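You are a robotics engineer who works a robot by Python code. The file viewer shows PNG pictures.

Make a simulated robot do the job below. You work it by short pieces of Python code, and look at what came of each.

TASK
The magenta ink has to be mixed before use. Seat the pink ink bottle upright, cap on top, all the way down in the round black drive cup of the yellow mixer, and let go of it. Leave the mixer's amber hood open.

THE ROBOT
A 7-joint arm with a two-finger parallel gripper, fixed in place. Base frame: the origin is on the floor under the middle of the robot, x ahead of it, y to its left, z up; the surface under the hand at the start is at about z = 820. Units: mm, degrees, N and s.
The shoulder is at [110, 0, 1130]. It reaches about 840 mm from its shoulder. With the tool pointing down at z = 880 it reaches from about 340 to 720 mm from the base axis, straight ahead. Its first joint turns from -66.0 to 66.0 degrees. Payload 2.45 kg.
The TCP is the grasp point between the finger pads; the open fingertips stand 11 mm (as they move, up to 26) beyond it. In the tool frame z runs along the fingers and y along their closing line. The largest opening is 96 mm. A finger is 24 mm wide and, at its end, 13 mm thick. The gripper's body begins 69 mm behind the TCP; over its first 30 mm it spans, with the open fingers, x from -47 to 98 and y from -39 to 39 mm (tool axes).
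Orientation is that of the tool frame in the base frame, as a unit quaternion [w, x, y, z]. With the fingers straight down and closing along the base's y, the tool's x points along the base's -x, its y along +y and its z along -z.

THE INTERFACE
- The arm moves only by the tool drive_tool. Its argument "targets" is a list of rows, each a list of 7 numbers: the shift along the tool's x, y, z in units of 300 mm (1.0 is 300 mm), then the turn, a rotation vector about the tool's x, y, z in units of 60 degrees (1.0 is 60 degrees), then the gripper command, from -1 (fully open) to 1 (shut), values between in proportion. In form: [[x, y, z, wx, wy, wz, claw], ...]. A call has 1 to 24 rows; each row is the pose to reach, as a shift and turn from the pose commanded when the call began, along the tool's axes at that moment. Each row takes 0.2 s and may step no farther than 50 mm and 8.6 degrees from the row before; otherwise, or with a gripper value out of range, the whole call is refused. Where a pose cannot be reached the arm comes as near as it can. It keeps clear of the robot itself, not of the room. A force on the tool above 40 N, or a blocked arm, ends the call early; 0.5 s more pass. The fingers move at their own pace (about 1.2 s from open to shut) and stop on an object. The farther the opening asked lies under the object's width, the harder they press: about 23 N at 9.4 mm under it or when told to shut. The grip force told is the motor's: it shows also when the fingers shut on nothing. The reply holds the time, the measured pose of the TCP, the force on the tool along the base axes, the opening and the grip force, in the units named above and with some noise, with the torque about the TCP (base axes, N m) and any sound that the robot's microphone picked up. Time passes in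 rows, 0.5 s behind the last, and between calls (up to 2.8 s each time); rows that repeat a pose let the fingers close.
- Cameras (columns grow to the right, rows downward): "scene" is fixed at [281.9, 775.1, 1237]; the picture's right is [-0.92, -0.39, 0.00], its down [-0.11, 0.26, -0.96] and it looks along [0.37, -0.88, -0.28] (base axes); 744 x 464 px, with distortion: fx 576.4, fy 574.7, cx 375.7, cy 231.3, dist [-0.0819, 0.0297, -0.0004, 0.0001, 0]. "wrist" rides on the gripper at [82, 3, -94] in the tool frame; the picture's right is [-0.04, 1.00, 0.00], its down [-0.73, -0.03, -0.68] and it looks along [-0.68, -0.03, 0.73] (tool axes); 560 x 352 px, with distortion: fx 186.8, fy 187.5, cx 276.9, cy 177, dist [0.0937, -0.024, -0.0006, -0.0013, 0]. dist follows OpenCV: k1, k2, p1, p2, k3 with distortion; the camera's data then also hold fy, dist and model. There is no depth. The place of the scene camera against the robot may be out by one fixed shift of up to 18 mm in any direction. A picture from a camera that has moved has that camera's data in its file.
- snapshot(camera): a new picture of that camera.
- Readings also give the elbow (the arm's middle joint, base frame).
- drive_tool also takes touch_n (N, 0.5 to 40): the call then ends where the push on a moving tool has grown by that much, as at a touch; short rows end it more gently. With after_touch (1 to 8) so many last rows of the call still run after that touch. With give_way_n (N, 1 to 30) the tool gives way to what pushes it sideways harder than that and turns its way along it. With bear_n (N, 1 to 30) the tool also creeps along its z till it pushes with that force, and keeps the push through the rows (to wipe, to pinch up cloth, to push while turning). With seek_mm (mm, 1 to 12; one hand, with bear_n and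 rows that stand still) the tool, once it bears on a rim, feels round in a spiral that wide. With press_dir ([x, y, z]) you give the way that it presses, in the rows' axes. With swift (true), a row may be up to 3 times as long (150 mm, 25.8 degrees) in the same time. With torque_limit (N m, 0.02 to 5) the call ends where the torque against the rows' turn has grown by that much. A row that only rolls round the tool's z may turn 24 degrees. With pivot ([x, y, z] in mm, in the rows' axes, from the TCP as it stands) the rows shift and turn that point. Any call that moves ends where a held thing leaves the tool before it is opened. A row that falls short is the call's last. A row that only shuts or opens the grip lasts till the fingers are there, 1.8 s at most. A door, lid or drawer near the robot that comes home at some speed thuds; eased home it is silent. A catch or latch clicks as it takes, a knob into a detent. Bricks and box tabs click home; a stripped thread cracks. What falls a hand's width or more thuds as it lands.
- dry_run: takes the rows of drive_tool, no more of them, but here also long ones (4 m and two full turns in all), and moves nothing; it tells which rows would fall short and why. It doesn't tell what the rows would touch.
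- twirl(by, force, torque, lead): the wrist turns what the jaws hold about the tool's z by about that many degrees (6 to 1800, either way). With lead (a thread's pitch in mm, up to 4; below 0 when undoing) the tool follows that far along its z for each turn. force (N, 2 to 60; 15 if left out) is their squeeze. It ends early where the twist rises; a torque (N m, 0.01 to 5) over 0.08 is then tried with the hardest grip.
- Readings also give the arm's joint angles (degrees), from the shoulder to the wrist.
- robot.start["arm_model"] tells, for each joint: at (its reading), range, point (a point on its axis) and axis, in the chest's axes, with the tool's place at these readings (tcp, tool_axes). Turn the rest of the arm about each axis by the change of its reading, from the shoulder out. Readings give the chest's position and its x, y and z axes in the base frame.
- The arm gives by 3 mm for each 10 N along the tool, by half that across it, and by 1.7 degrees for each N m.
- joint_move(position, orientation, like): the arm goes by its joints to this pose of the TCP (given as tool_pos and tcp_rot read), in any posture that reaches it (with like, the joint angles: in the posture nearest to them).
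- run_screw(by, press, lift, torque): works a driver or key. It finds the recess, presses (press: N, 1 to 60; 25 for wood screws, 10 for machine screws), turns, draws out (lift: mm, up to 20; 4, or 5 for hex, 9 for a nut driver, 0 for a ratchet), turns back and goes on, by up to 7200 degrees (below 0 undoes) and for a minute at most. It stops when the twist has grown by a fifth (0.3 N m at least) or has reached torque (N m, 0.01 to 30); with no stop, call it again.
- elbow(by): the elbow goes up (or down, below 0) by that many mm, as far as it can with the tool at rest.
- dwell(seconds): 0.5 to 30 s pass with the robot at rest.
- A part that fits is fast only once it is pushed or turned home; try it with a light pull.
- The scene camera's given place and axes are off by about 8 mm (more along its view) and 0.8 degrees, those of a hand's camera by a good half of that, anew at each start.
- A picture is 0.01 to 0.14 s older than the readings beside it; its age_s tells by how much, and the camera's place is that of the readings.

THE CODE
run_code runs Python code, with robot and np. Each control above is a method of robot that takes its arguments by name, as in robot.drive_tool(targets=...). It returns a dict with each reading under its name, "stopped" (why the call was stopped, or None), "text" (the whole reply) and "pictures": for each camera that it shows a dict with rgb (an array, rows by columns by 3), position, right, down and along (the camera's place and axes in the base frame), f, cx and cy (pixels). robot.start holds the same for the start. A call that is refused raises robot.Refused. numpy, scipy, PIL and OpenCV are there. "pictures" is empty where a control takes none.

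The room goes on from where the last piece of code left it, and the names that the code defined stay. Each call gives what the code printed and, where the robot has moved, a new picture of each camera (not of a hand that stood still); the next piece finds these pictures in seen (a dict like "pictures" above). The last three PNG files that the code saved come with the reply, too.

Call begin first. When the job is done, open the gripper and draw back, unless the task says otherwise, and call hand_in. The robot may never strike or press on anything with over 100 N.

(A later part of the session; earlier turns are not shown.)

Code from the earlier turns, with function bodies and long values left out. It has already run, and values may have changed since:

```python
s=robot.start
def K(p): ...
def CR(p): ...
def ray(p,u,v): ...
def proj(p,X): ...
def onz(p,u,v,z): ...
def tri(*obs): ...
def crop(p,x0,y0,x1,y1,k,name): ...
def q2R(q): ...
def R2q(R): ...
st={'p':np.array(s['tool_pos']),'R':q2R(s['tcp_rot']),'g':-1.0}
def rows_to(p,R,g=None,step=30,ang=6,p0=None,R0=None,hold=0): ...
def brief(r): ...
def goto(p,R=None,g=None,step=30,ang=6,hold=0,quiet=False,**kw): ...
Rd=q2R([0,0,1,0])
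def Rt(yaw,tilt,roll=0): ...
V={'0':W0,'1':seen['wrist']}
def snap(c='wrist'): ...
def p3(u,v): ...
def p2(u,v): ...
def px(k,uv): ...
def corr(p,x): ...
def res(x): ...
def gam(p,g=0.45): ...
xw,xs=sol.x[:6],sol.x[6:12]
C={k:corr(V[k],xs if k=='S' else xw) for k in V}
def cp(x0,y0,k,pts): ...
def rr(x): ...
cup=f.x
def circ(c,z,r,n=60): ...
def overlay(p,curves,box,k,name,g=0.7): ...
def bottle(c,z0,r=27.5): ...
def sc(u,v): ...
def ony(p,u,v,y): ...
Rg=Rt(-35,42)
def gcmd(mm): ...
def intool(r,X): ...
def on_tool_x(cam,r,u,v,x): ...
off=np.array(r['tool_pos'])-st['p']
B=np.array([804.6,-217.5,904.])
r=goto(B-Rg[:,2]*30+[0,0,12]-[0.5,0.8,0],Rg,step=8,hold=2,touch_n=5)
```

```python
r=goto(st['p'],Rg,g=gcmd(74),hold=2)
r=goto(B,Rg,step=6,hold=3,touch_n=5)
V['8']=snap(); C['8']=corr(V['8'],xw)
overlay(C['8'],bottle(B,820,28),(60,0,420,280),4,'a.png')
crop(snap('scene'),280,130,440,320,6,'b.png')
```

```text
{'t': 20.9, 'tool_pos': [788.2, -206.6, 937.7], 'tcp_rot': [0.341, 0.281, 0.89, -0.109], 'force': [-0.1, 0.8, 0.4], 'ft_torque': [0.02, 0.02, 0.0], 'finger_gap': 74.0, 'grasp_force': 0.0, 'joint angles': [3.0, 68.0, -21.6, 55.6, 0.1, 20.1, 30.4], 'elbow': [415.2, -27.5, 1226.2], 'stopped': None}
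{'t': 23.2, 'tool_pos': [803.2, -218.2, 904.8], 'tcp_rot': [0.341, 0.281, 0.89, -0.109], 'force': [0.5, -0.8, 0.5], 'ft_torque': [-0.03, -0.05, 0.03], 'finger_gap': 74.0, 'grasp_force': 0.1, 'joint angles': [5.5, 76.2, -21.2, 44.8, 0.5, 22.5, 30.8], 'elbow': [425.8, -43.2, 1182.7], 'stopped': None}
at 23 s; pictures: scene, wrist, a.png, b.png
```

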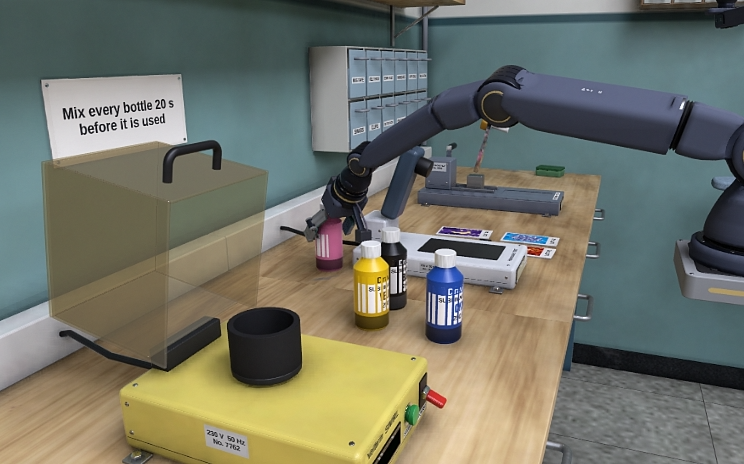

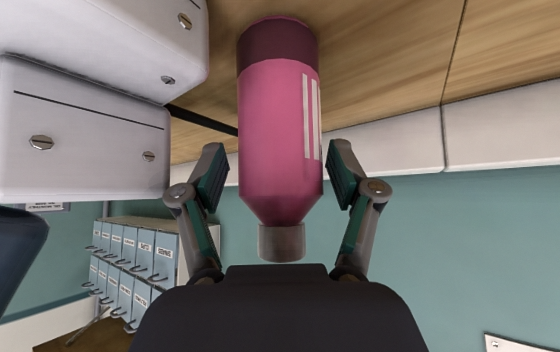

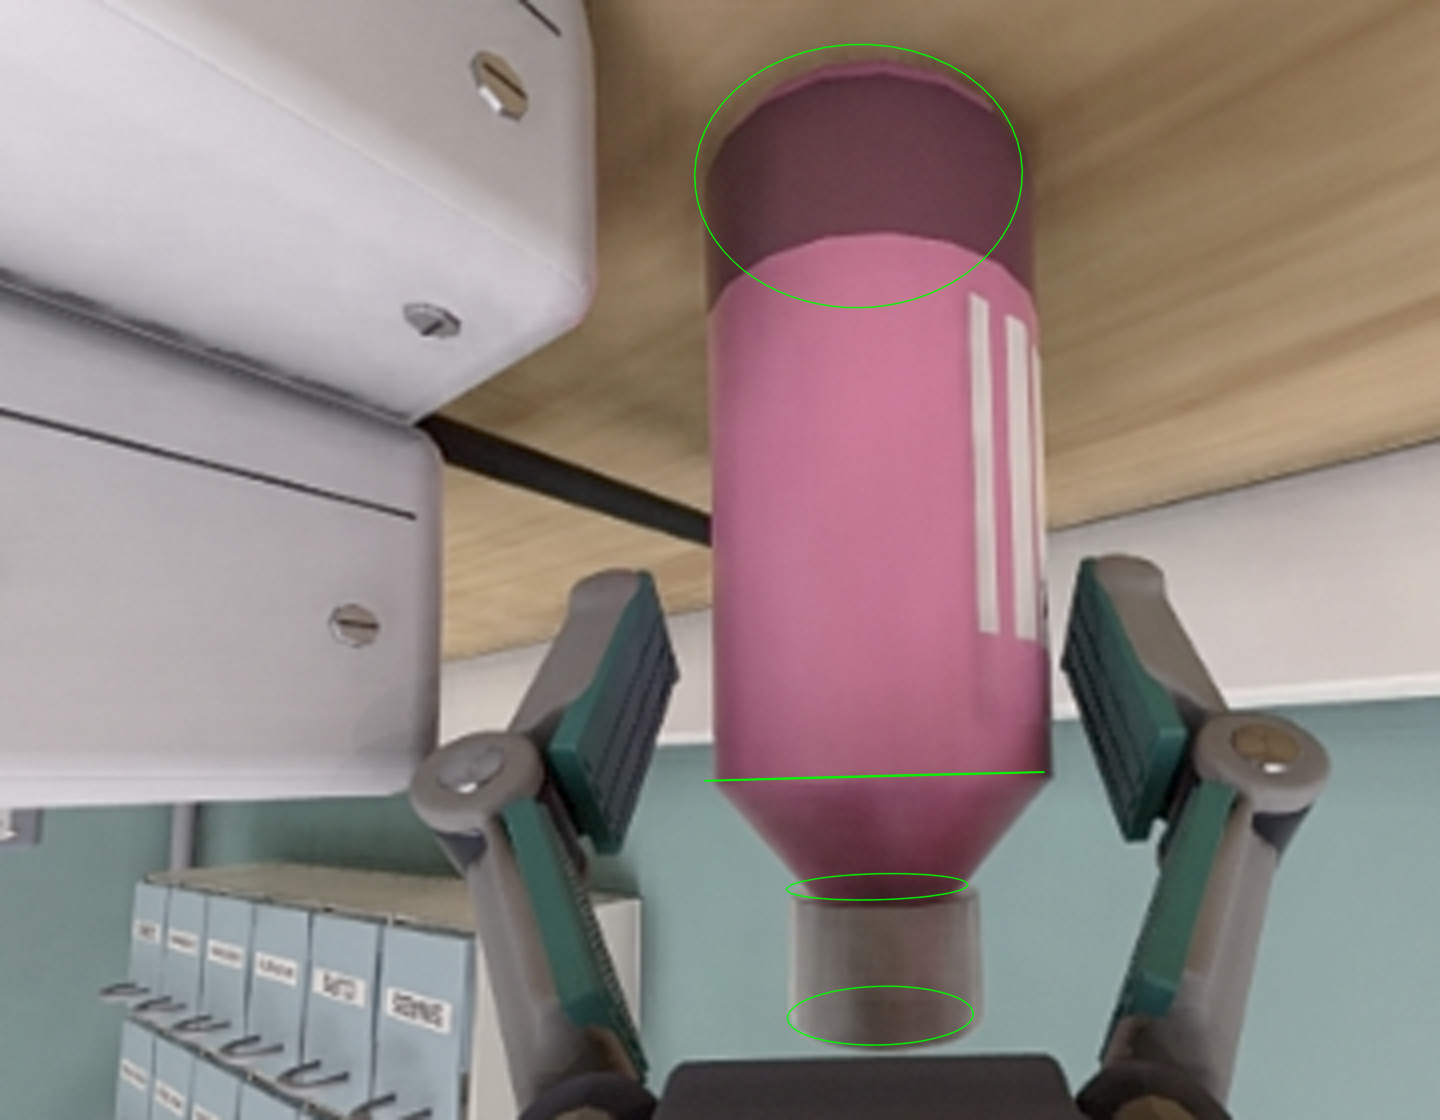

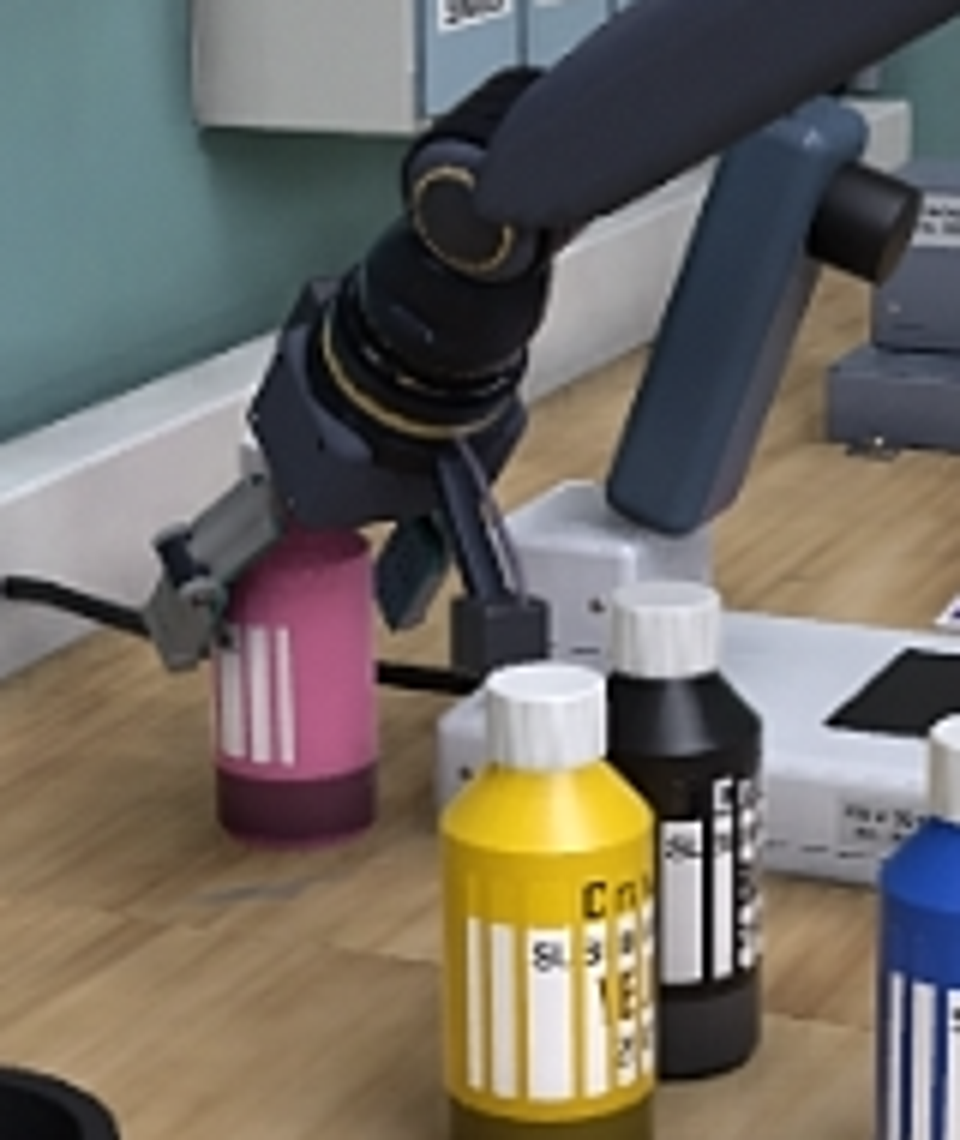

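```python
r=goto(st['p']+Rg[:,1]*2.2+[0,0,-1],Rg,hold=3)
r0=robot.dwell(seconds=1.5);brief(r0)
V['9']=snap(); C['9']=corr(V['9'],xw)
r=goto(st['p'],Rg,g=gcmd(60),hold=2)
r=goto(st['p'],Rg,g=gcmd(42),hold=6)
V['10']=snap(); C['10']=corr(V['10'],xw)
rG=robot.dwell(seconds=1.0);brief(rG)
overlay(C['10'],bottle(B,820,28),(60,0,420,280),4,'a.png')
```

```text
{'t': 24.1, 'tool_pos': [804.9, -215.4, 903.8], 'tcp_rot': [0.341, 0.281, 0.89, -0.109], 'force': [-0.3, -0.4, -0.5], 'ft_torque': [-0.01, 0.02, -0.01], 'finger_gap': 74.0, 'grasp_force': 0.0, 'joint angles': [5.2, 76.4, -21.4, 44.5, 0.5, 22.6, 31.2], 'elbow': [426.0, -38.3, 1181.6], 'stopped': None}
{'t': 25.6, 'tool_pos': [804.9, -215.5, 903.8], 'tcp_rot': [0.341, 0.281, 0.89, -0.109], 'force': [-0.7, -0.1, 0.3], 'ft_torque': [-0.01, -0.03, -0.01], 'finger_gap': 74.0, 'grasp_force': 0.1, 'joint angles': [5.2, 76.4, -21.4, 44.5, 0.5, 22.6, 31.2], 'elbow': [426.0, -38.3, 1181.6], 'stopped': None}
{'t': 26.8, 'tool_pos': [804.9, -215.5, 903.8], 'tcp_rot': [0.341, 0.281, 0.89, -0.109], 'force': [0.1, -0.5, -0.3], 'ft_torque': [0.0, 0.02, 0.03], 'finger_gap': 59.9, 'grasp_force': 0.0, 'joint angles': [5.2, 76.4, -21.4, 44.5, 0.5, 22.6, 31.2], 'elbow': [426.0, -38.3, 1181.6], 'stopped': None}
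{'t': 29.0, 'tool_pos': [804.8, -215.6, 903.9], 'tcp_rot': [0.341, 0.28, 0.891, -0.109], 'force': [-0.8, -0.1, 0.9], 'ft_torque': [-0.04, -0.01, -0.02], 'finger_gap': 55.4, 'grasp_force': 22.4, 'joint angles': [5.2, 76.4, -21.4, 44.5, 0.5, 22.6, 31.2], 'elbow': [426.0, -38.3, 1181.6], 'stopped': None}
{'t': 30.0, 'tool_pos': [804.8, -215.5, 903.9], 'tcp_rot': [0.341, 0.28, 0.891, -0.109], 'force': [-1.2, -0.6, 1.3], 'ft_torque': [-0.02, 0.0, -0.03], 'finger_gap': 55.4, 'grasp_force': 23.1, 'joint angles': [5.2, 76.4, -21.4, 44.5, 0.5, 22.6, 31.2], 'elbow': [426.0, -38.3, 1181.6], 'stopped': None}
at 30 s; pictures: scene, wrist, a.png
```

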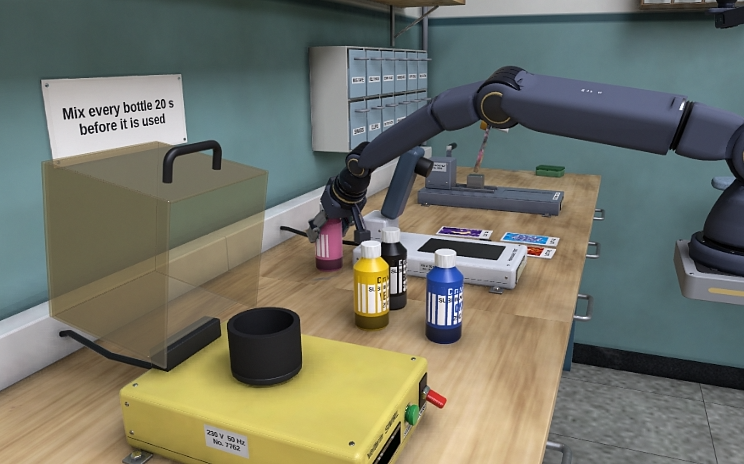

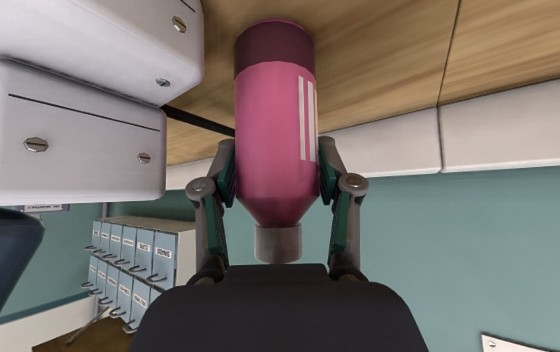

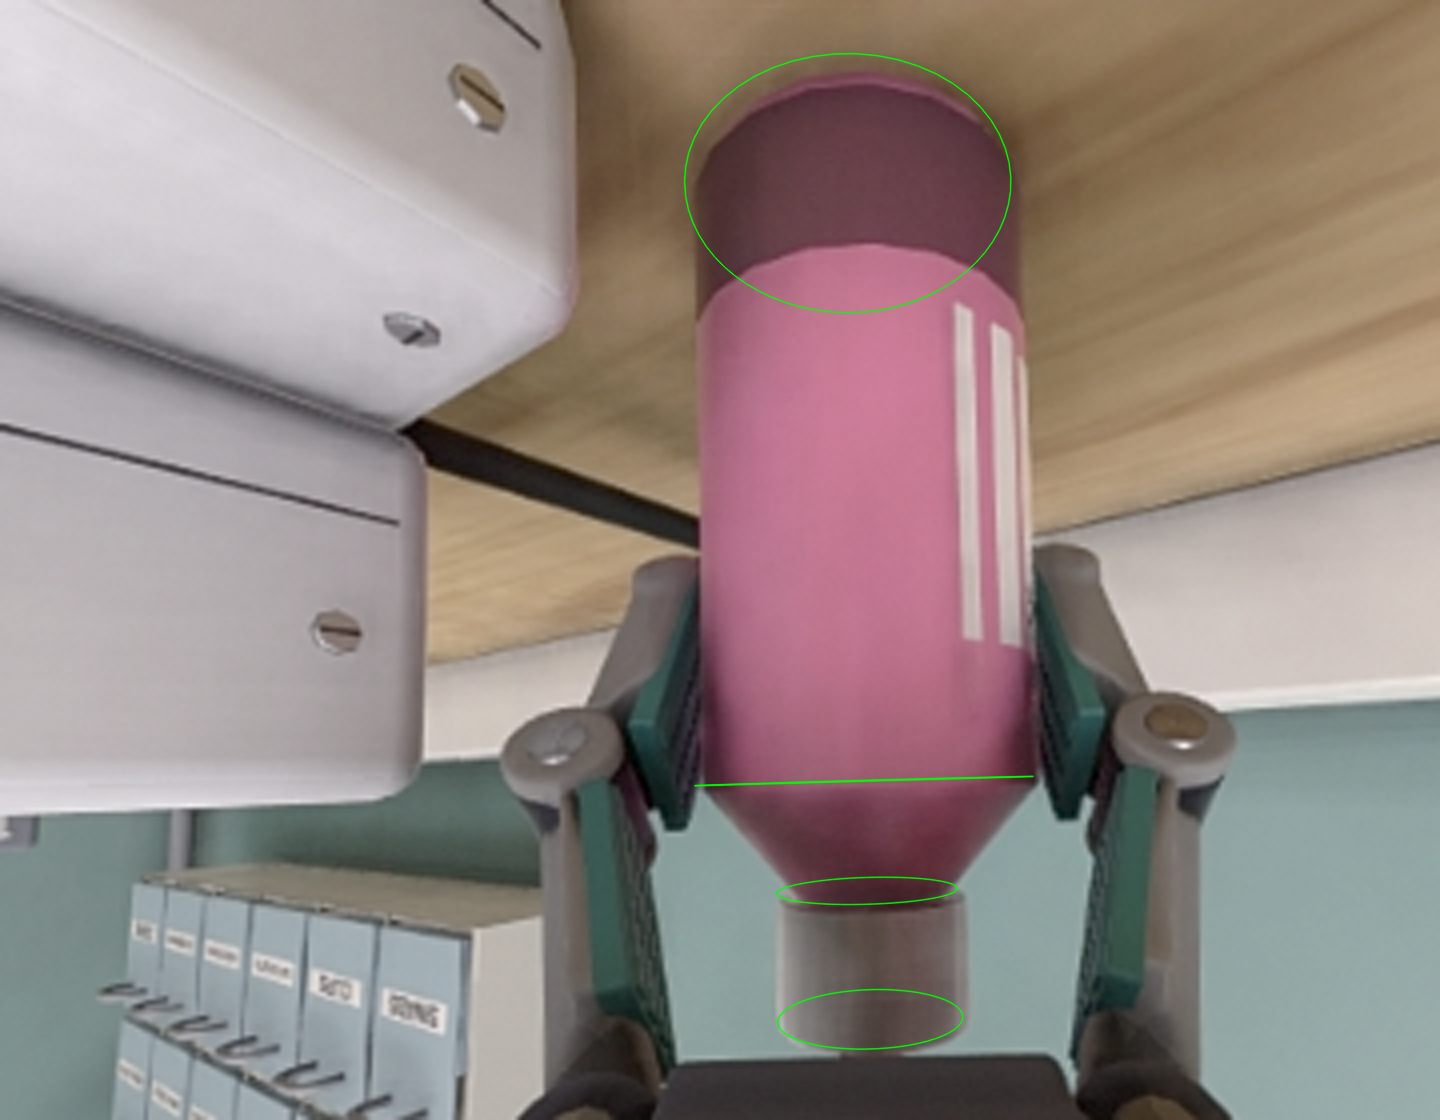

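```python
r=goto(st['p']+[0,0,25],Rg,step=5,hold=2)
r=goto(st['p']+[-15,12,145],Rg,step=12,hold=2)
rL=robot.dwell(seconds=1.5);brief(rL)
V['11']=snap(); C['11']=corr(V['11'],xw)
a=np.hstack([V['10']['rgb'][0:280,200:360],V['11']['rgb'][0:280,200:360]])
crop(a,0,0,320,280,4,'a.png')
```

```text
{'t': 31.7, 'tool_pos': [807.1, -216.1, 928.1], 'tcp_rot': [0.34, 0.281, 0.891, -0.109], 'force': [0.9, -0.8, -3.4], 'ft_torque': [0.04, -0.03, -0.03], 'finger_gap': 55.4, 'grasp_force': 22.5, 'joint angles': [5.4, 73.6, -20.9, 45.2, 0.4, 24.4, 30.0], 'elbow': [423.0, -39.6, 1195.7], 'stopped': None}
{'t': 34.8, 'tool_pos': [788.5, -203.9, 1073.2], 'tcp_rot': [0.341, 0.28, 0.891, -0.108], 'force': [0.1, 0.1, -3.6], 'ft_torque': [0.04, 0.02, 0.02], 'finger_gap': 55.4, 'grasp_force': 22.8, 'joint angles': [3.7, 56.3, -20.2, 51.2, -0.4, 35.2, 25.8], 'elbow': [392.3, -30.8, 1287.2], 'stopped': None}
{'t': 36.3, 'tool_pos': [788.5, -204.0, 1072.9], 'tcp_rot': [0.341, 0.28, 0.891, -0.108], 'force': [-0.8, -0.1, -2.5], 'ft_torque': [-0.01, -0.02, -0.01], 'finger_gap': 55.4, 'grasp_force': 23.3, 'joint angles': [3.7, 56.3, -20.2, 51.3, -0.4, 35.2, 25.8], 'elbow': [392.3, -30.8, 1287.2], 'stopped': None}
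at 36 s; pictures: scene, wrist, a.png
```

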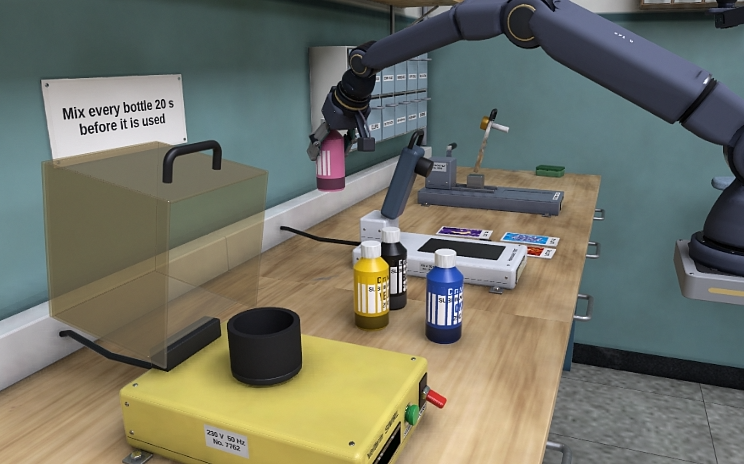

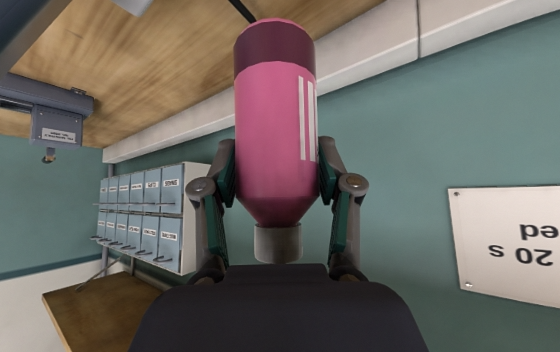

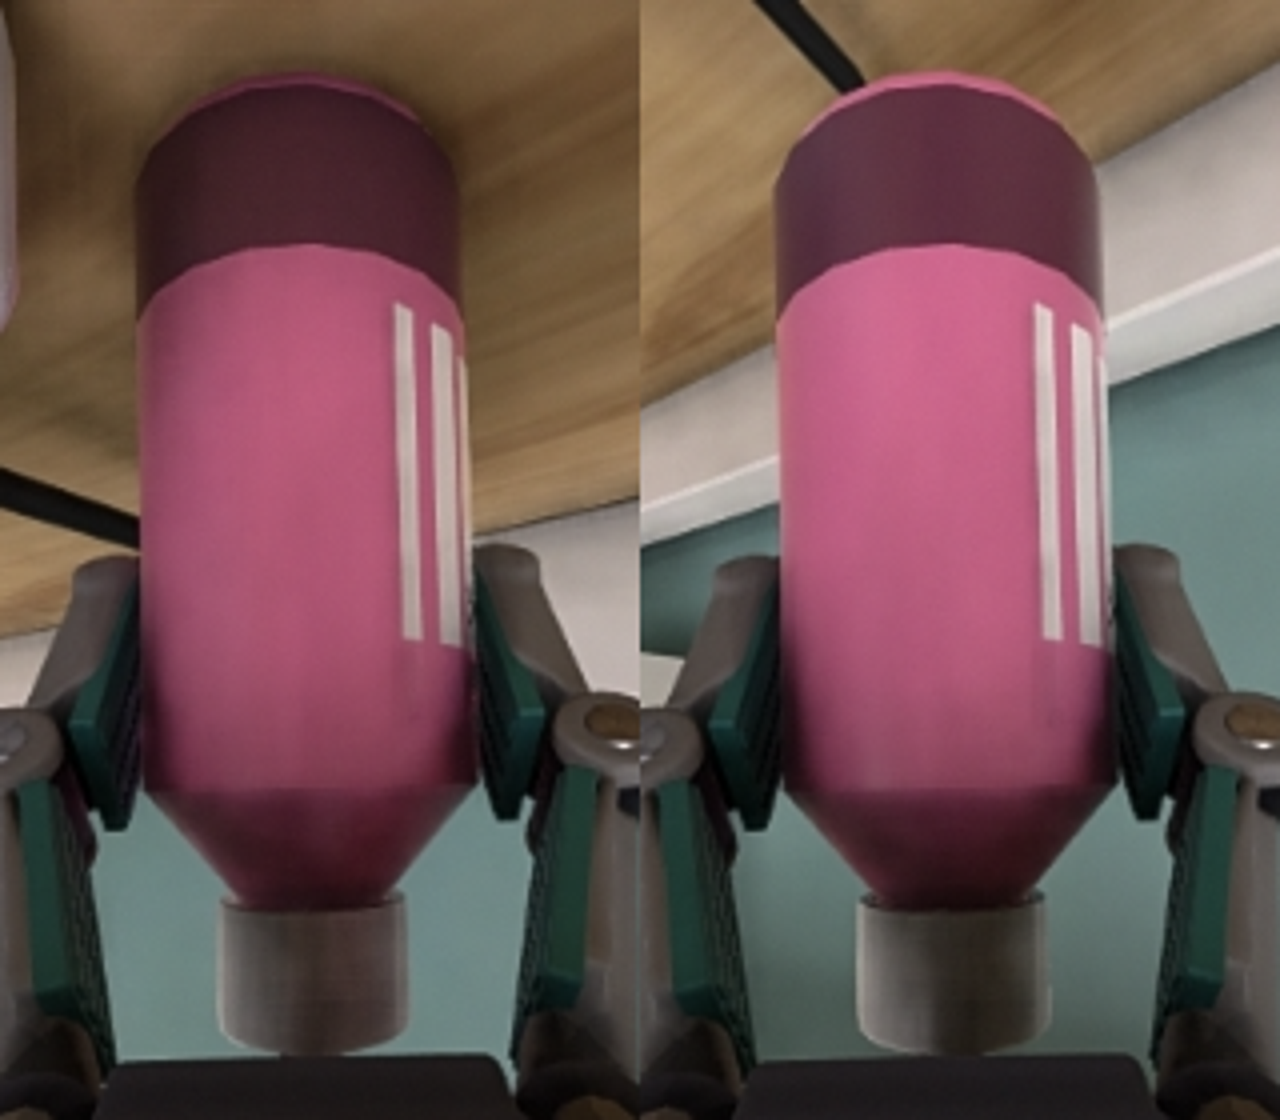

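```python
way=[([690,-60,1085],Rt(-28,42)),([580,120,1085],Rt(-15,42)),([560,298,1075],Rt(0,42)),([617,299,1055],Rt(0,42)),([617,299,993],Rt(0,42))]
rows=[rows_to(p,R,step=1e4,ang=1e3)[0] for p,R in way]
d=robot.dry_run(targets=[[float(x) for x in r_] for r_ in rows]);print(d['text'])
if 'every row is in reach' in d['text']:
    for p,R in way[:3]:
        r=goto(p,R,step=15,ang=2)
        if r['stopped']: break
    robot.dwell(seconds=0.5)
    V['12']=snap(); C['12']=corr(V['12'],xw)
    overlay(C['12'],[circ(cup,cup[2],cup[3]),circ(cup,cup[2],cup[4])],(140,0,420,280),4,'a.png')
```

```text
every row is in reach
{'t': 39.2, 'tool_pos': [688.9, -60.2, 1085.6], 'tcp_rot': [0.347, 0.227, 0.906, -0.085], 'force': [0.0, -0.8, -3.4], 'ft_torque': [0.01, 0.05, 0.02], 'finger_gap': 55.4, 'grasp_force': 23.0, 'joint angles': [-23.4, 34.6, -31.8, 93.4, -7.3, 18.9, 36.7], 'elbow': [301.4, 68.7, 1382.0], 'stopped': None}
{'t': 42.5, 'tool_pos': [579.7, 117.8, 1083.5], 'tcp_rot': [0.354, 0.124, 0.925, -0.05], 'force': [-1.4, 0.0, -2.9], 'ft_torque': [-0.01, 0.0, 0.02], 'finger_gap': 55.4, 'grasp_force': 23.1, 'joint angles': [-63.4, 24.4, -46.5, 114.7, -30.3, 16.6, 66.8], 'elbow': [194.6, 128.4, 1413.2], 'stopped': None}
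{'t': 45.3, 'tool_pos': [560.2, 297.7, 1077.7], 'tcp_rot': [0.36, 0.001, 0.933, 0.001], 'force': [-0.1, 0.7, -2.8], 'ft_torque': [0.0, 0.0, 0.02], 'finger_gap': 55.4, 'grasp_force': 23.0, 'joint angles': [-53.8, 28.5, -12.5, 100.6, -51.0, 28.9, 85.3], 'elbow': [222.1, 140.4, 1399.0], 'stopped': None}
at 46 s; pictures: scene, wrist, a.png
```

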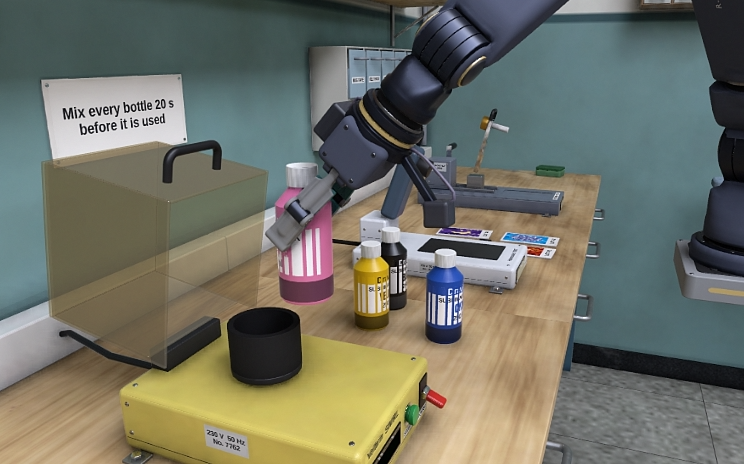

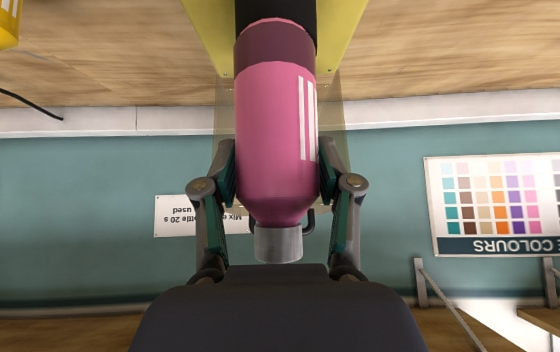

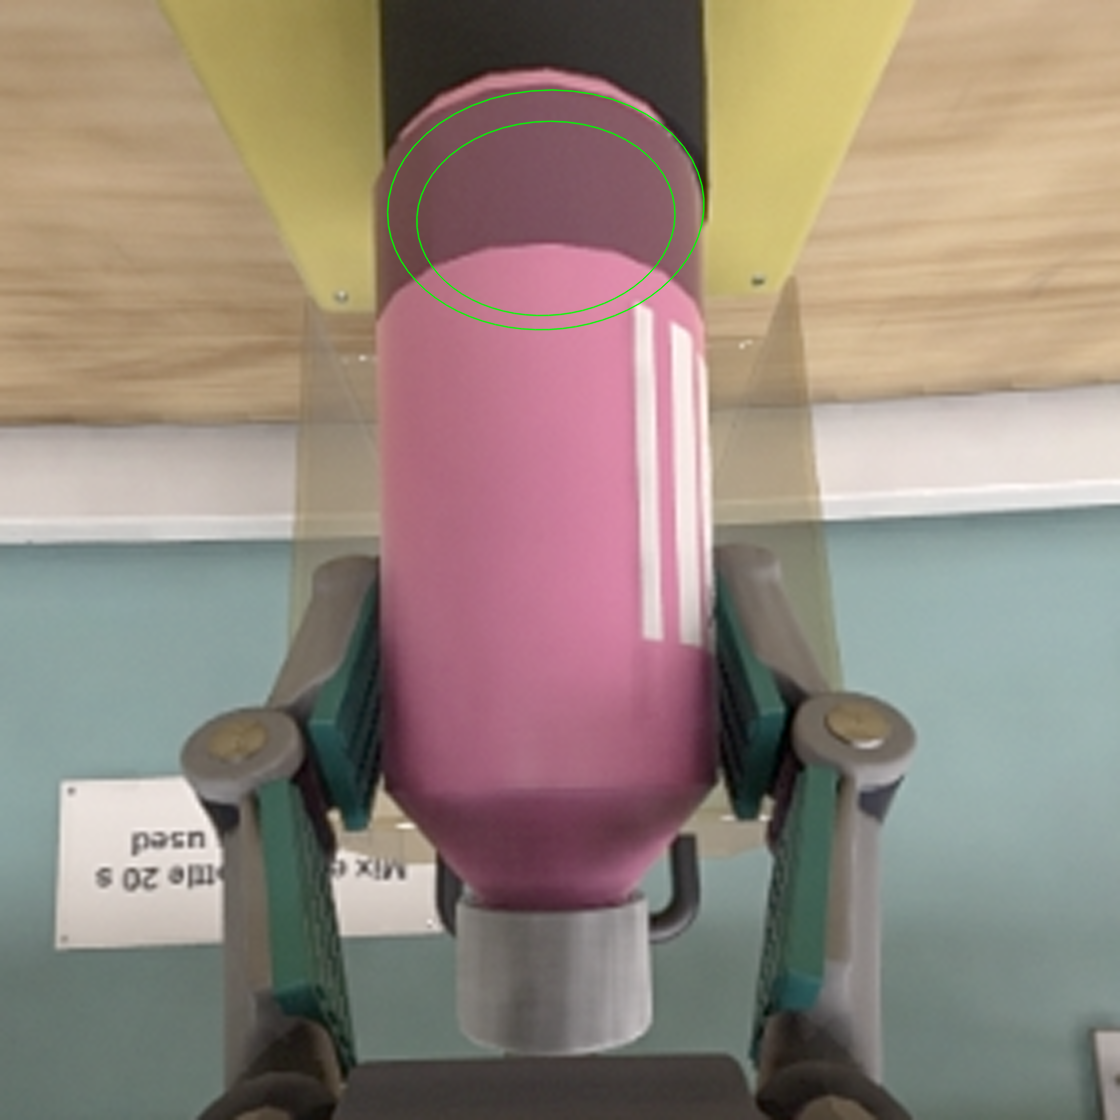

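```python
Rc=Rt(0,42)
r=goto([585,299,1056],Rc,step=8,touch_n=4)
r=goto([615.5,299,1054],Rc,step=5,hold=3,touch_n=4)
r=robot.dwell(seconds=1.0);brief(r)
V['13']=snap(); C['13']=corr(V['13'],xw); Sx=corr(snap('scene'),xs)
tp=np.array(r['tool_pos'])
cc=[circ(cup,cup[2],cup[3]),circ(cup,cup[2],cup[4])]
overlay(C['13'],cc+bottle(tp,tp[2]-84,28),(190,0,370,140),6,'a.png',0.55)
overlay(Sx,cc+bottle(tp,tp[2]-84,28),(190,150,350,395),5,'b.png',0.6)
```

```text
{'t': 47.5, 'tool_pos': [585.4, 298.5, 1057.8], 'tcp_rot': [0.36, 0.001, 0.933, 0.002], 'force': [-0.5, 0.3, -2.5], 'ft_torque': [-0.01, -0.02, -0.04], 'finger_gap': 55.4, 'grasp_force': 22.5, 'joint angles': [-51.3, 33.4, -12.6, 96.9, -50.7, 26.4, 84.4], 'elbow': [242.0, 153.2, 1382.7], 'stopped': None}
{'t': 49.7, 'tool_pos': [615.3, 298.7, 1053.4], 'tcp_rot': [0.36, 0.001, 0.933, 0.002], 'force': [-0.2, 0.4, -2.5], 'ft_torque': [0.0, 0.04, -0.04], 'finger_gap': 55.4, 'grasp_force': 23.1, 'joint angles': [-46.7, 36.9, -10.2, 90.9, -48.0, 26.8, 79.2], 'elbow': [263.2, 153.0, 1370.9], 'stopped': None}
{'t': 50.7, 'tool_pos': [615.3, 298.8, 1053.4], 'tcp_rot': [0.36, 0.001, 0.933, 0.002], 'force': [0.4, -0.1, -3.4], 'ft_torque': [-0.01, 0.0, -0.04], 'finger_gap': 55.4, 'grasp_force': 23.1, 'joint angles': [-46.7, 36.9, -10.2, 90.9, -48.0, 26.8, 79.2], 'elbow': [263.2, 153.0, 1370.9], 'stopped': None}
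at 51 s; pictures: scene, wrist, a.png, b.png
```

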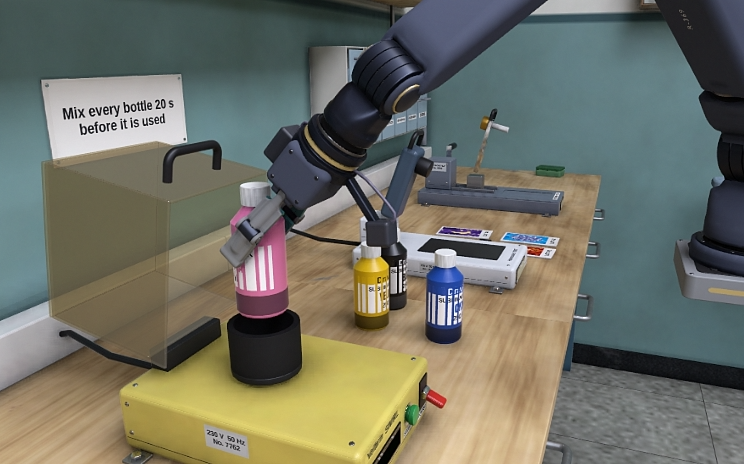

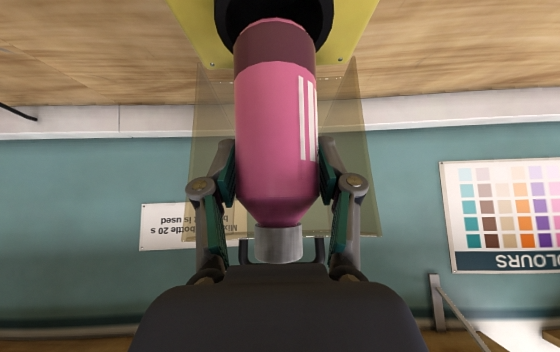

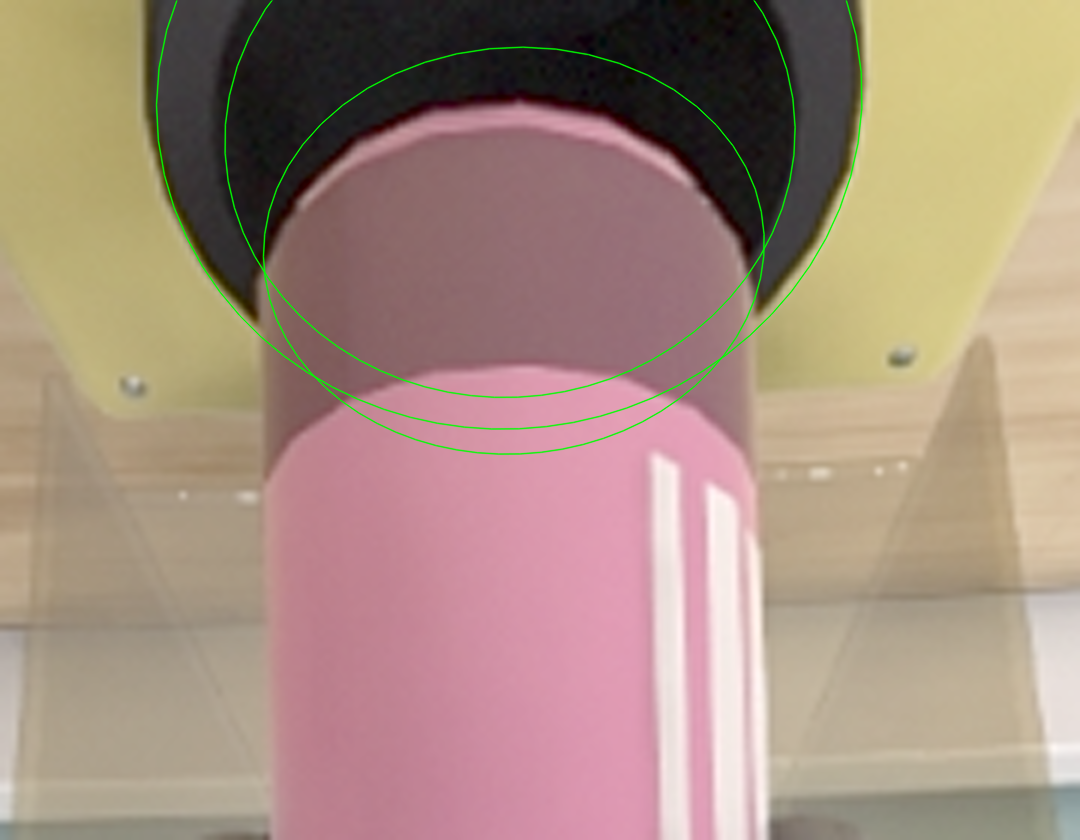

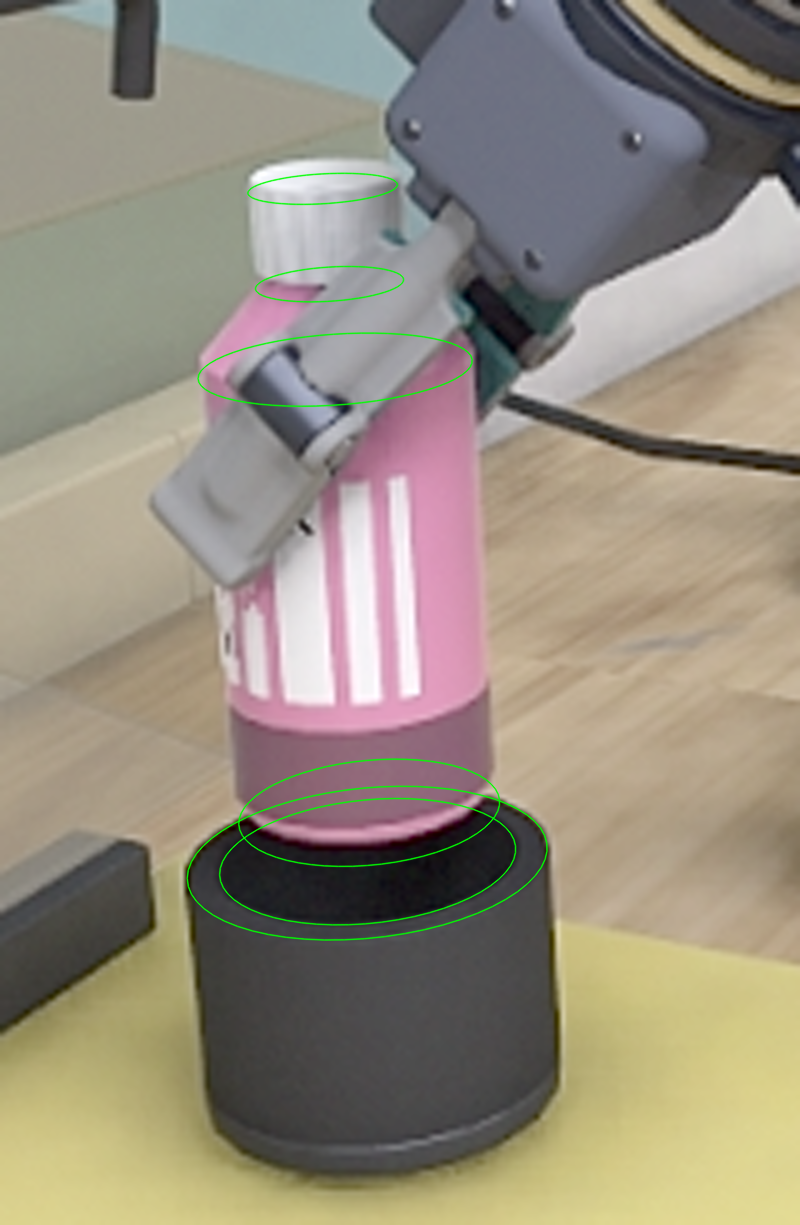

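```python
r=goto([615.5,299,1022],Rc,step=3,hold=2,touch_n=4)
r=robot.dwell(seconds=1.0);brief(r)
crop(gam(snap('scene'),0.6),190,170,350,395,5,'b.png')
crop(gam(snap(),0.55),190,0,370,140,6,'a.png')
```

```text
{'t': 53.5, 'tool_pos': [616.8, 299.6, 1022.2], 'tcp_rot': [0.36, 0.001, 0.933, 0.002], 'force': [0.0, 0.3, -3.1], 'ft_torque': [-0.01, 0.03, 0.01], 'finger_gap': 55.4, 'grasp_force': 22.9, 'joint angles': [-49.2, 40.4, -13.8, 92.1, -50.5, 22.6, 84.3], 'elbow': [265.1, 167.0, 1356.6], 'stopped': None}
{'t': 54.5, 'tool_pos': [616.7, 299.6, 1022.2], 'tcp_rot': [0.36, 0.001, 0.933, 0.002], 'force': [-0.1, 0.0, -3.3], 'ft_torque': [-0.01, -0.02, -0.02], 'finger_gap': 55.4, 'grasp_force': 23.2, 'joint angles': [-49.1, 40.4, -13.8, 92.1, -50.5, 22.6, 84.3], 'elbow': [265.1, 167.0, 1356.6], 'stopped': None}
at 55 s; pictures: scene, wrist, b.png, a.png
```

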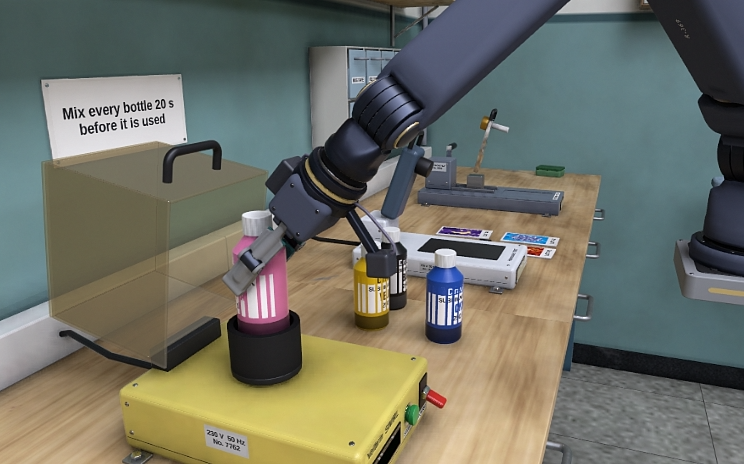

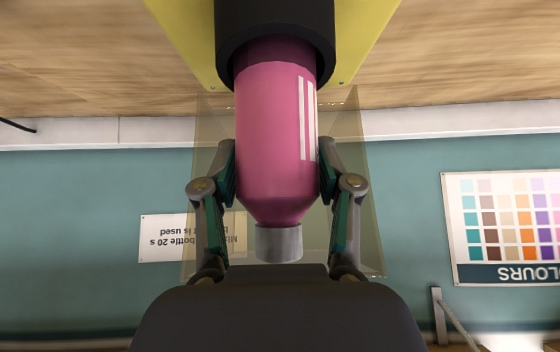

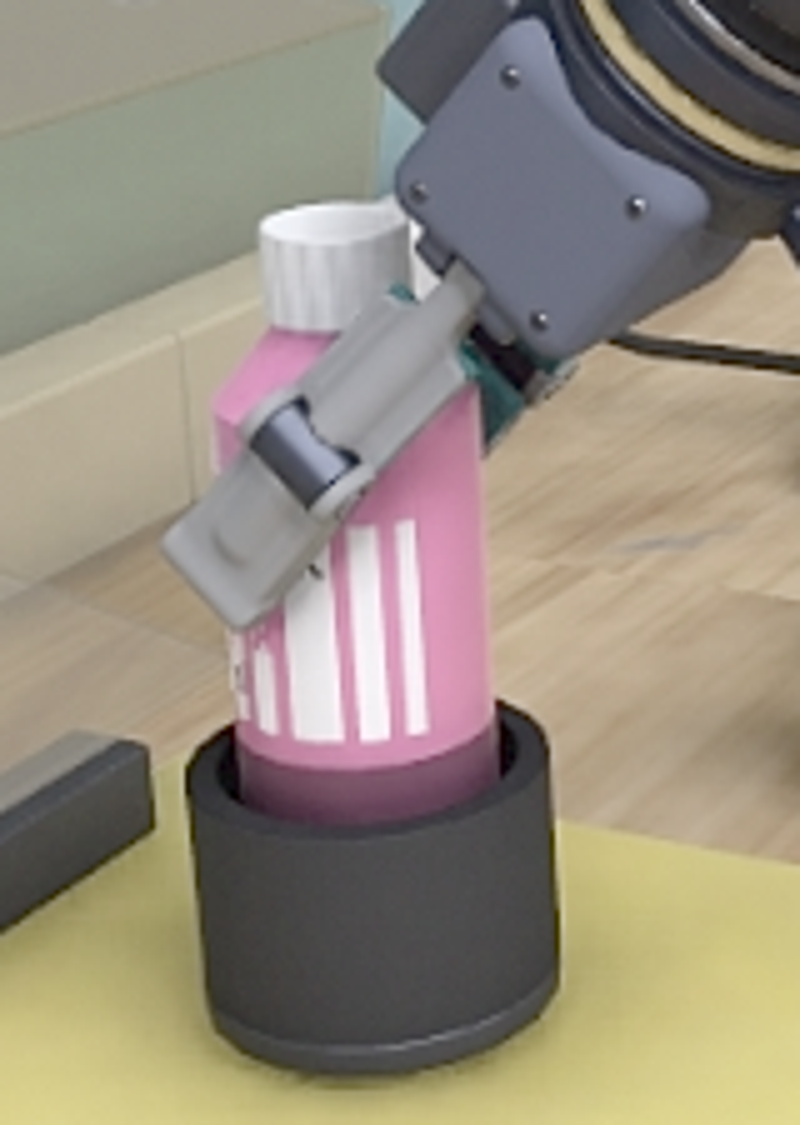

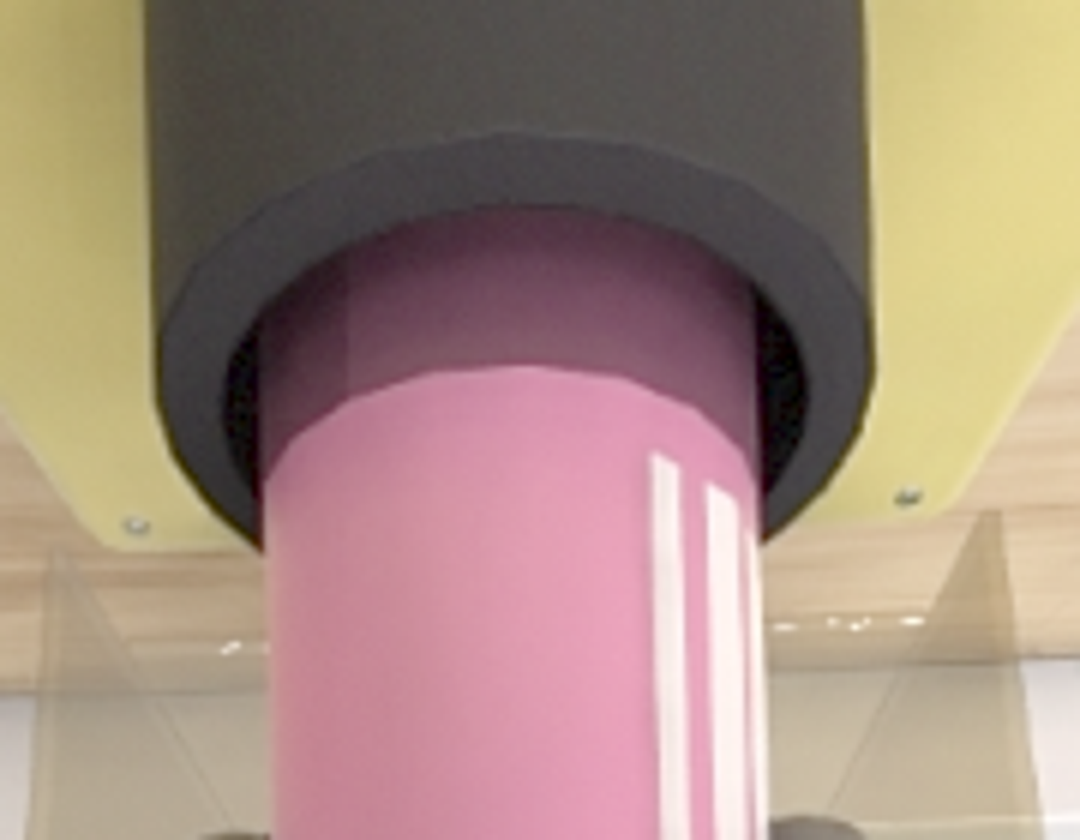

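```python
r=goto([615.5,299.3,1004],Rc,step=3,hold=1,touch_n=4)
if not r['stopped']:
    r=goto([615.5,299.3,984],Rc,step=1,hold=1,touch_n=5)
r=robot.dwell(seconds=1.5);brief(r)
Sx=corr(snap('scene'),xs)
crop(gam(Sx,0.6),190,190,350,395,5,'b.png')
crop(gam(snap(),0.55),170,0,390,280,4,'a.png')
```

```text
{'t': 56.3, 'tool_pos': [616.7, 300.4, 1003.0], 'tcp_rot': [0.36, 0.0, 0.933, 0.002], 'force': [0.2, 0.4, -2.5], 'ft_torque': [0.02, 0.03, -0.01], 'finger_gap': 55.4, 'grasp_force': 22.7, 'joint angles': [-50.9, 43.0, -16.3, 92.5, -51.9, 20.0, 87.6], 'elbow': [269.1, 182.8, 1349.4], 'stopped': None}
t: 60.8
tool_pos: [614.7, 300.0, 988.8]
tcp_rot: [0.36, 0.001, 0.933, 0.0]
force: [0.0, -0.1, -1.9]
ft_torque: [-0.01, 0.02, 0.01]
finger_gap: 55.4
grasp_force: 23.1
joint angles: [-52.2, 44.8, -18.0, 92.6, -52.4, 18.6, 89.6]
elbow: [265.8, 189.8, 1340.4]
joints allow a turn about the tool's z of: [120.0, -270.0]
chest position: [110.5, -0.4, 1129.8]
chest axes: [[1.0, 0.0, 0.0], [0.0, 1.0, 0.0], [0.0, 0.0, 1.0]]
stopped in row 20: the force on the tool changed by as much as was asked; the commanded pose now lies on the row's line, as far along as the tool got
{'t': 62.3, 'tool_pos': [614.9, 300.1, 989.0], 'tcp_rot': [0.36, 0.001, 0.933, 0.0], 'force': [0.7, -0.1, -2.9], 'ft_torque': [0.02, 0.0, 0.0], 'finger_gap': 55.4, 'grasp_force': 23.0, 'joint angles': [-52.2, 44.8, -18.0, 92.6, -52.4, 18.6, 89.6], 'elbow': [265.8, 189.8, 1340.4], 'stopped': None}
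at 62 s; pictures: scene, wrist, b.png, a.png
```

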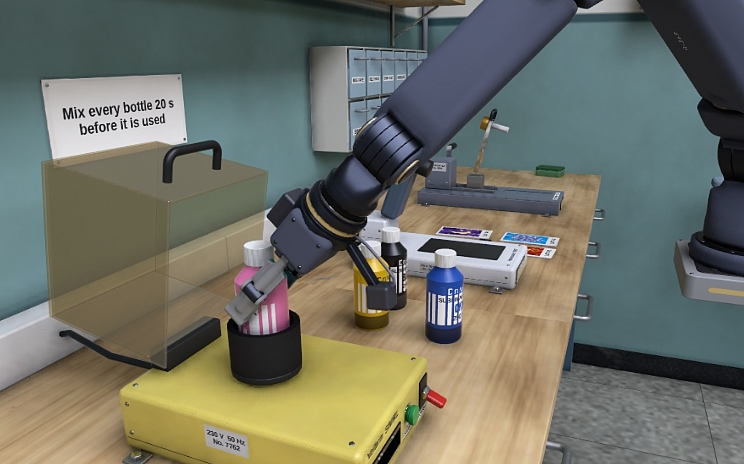

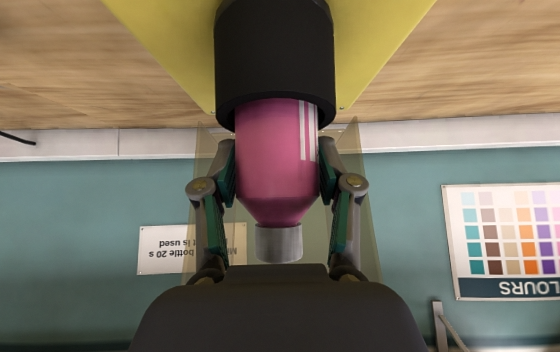

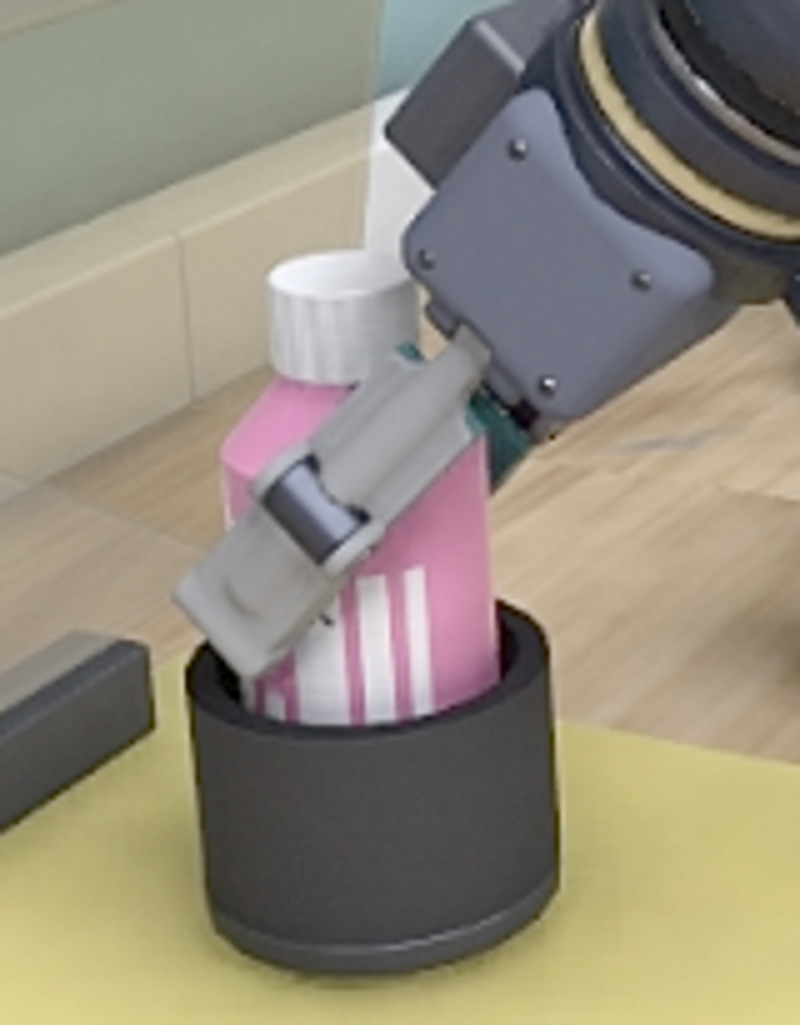

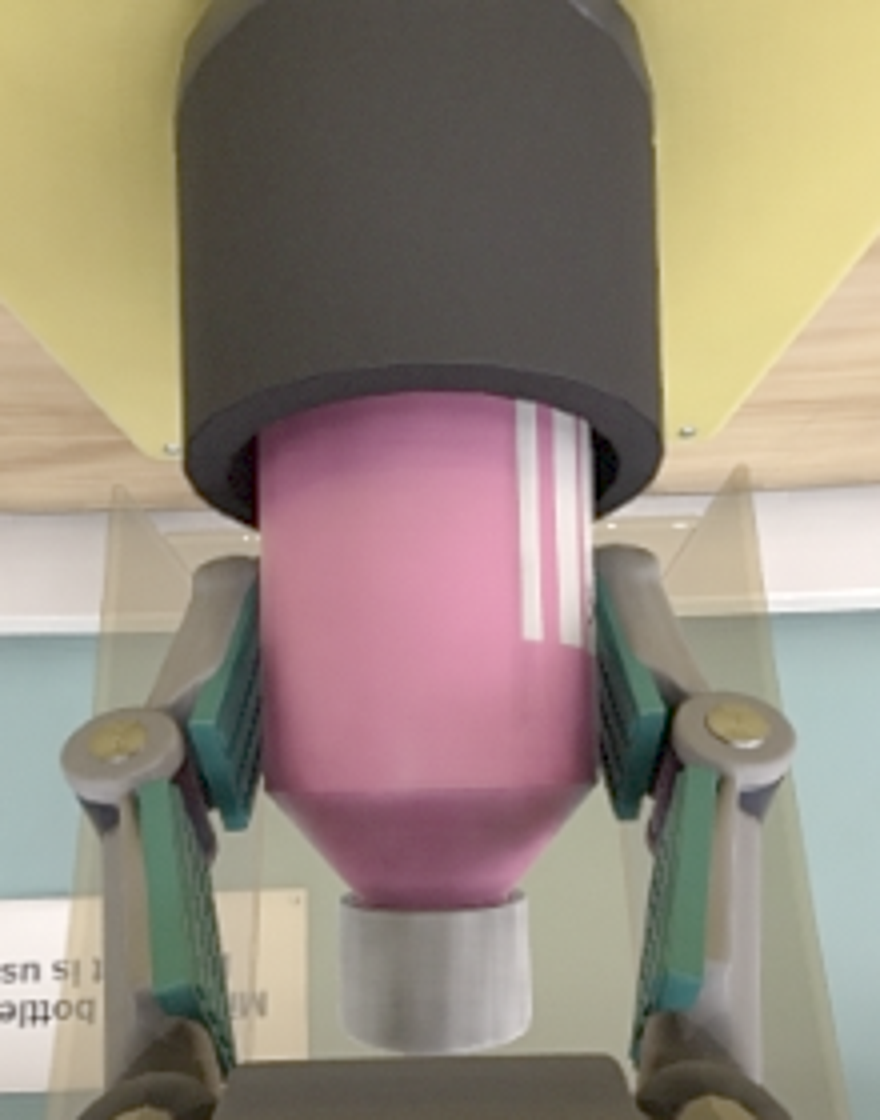

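```python
for i in range(5):
    r=goto(st['p']+[0,0,-0.6],Rc,hold=3,quiet=True)
    r=robot.dwell(seconds=1.0);print(r['tool_pos'],r['force'],r['ft_torque'])
    if r['force'][2]>4: break
```

```text
[616.5, 299.1, 989.4] [1.2, 0.6, -1.8] [-0.02, -0.1, -0.04]
[616.5, 299.2, 989.1] [0.9, -1.4, 0.3] [0.0, -0.15, -0.02]
[615.5, 299.2, 988.4] [0.4, 0.1, -0.4] [-0.01, -0.09, 0.02]
[615.5, 299.2, 988.4] [-0.6, -0.5, 3.1] [0.0, -0.06, -0.01]
[615.5, 299.2, 988.4] [-0.5, -0.1, 2.3] [-0.03, -0.02, 0.04]
at 72 s; pictures: scene, wrist
```

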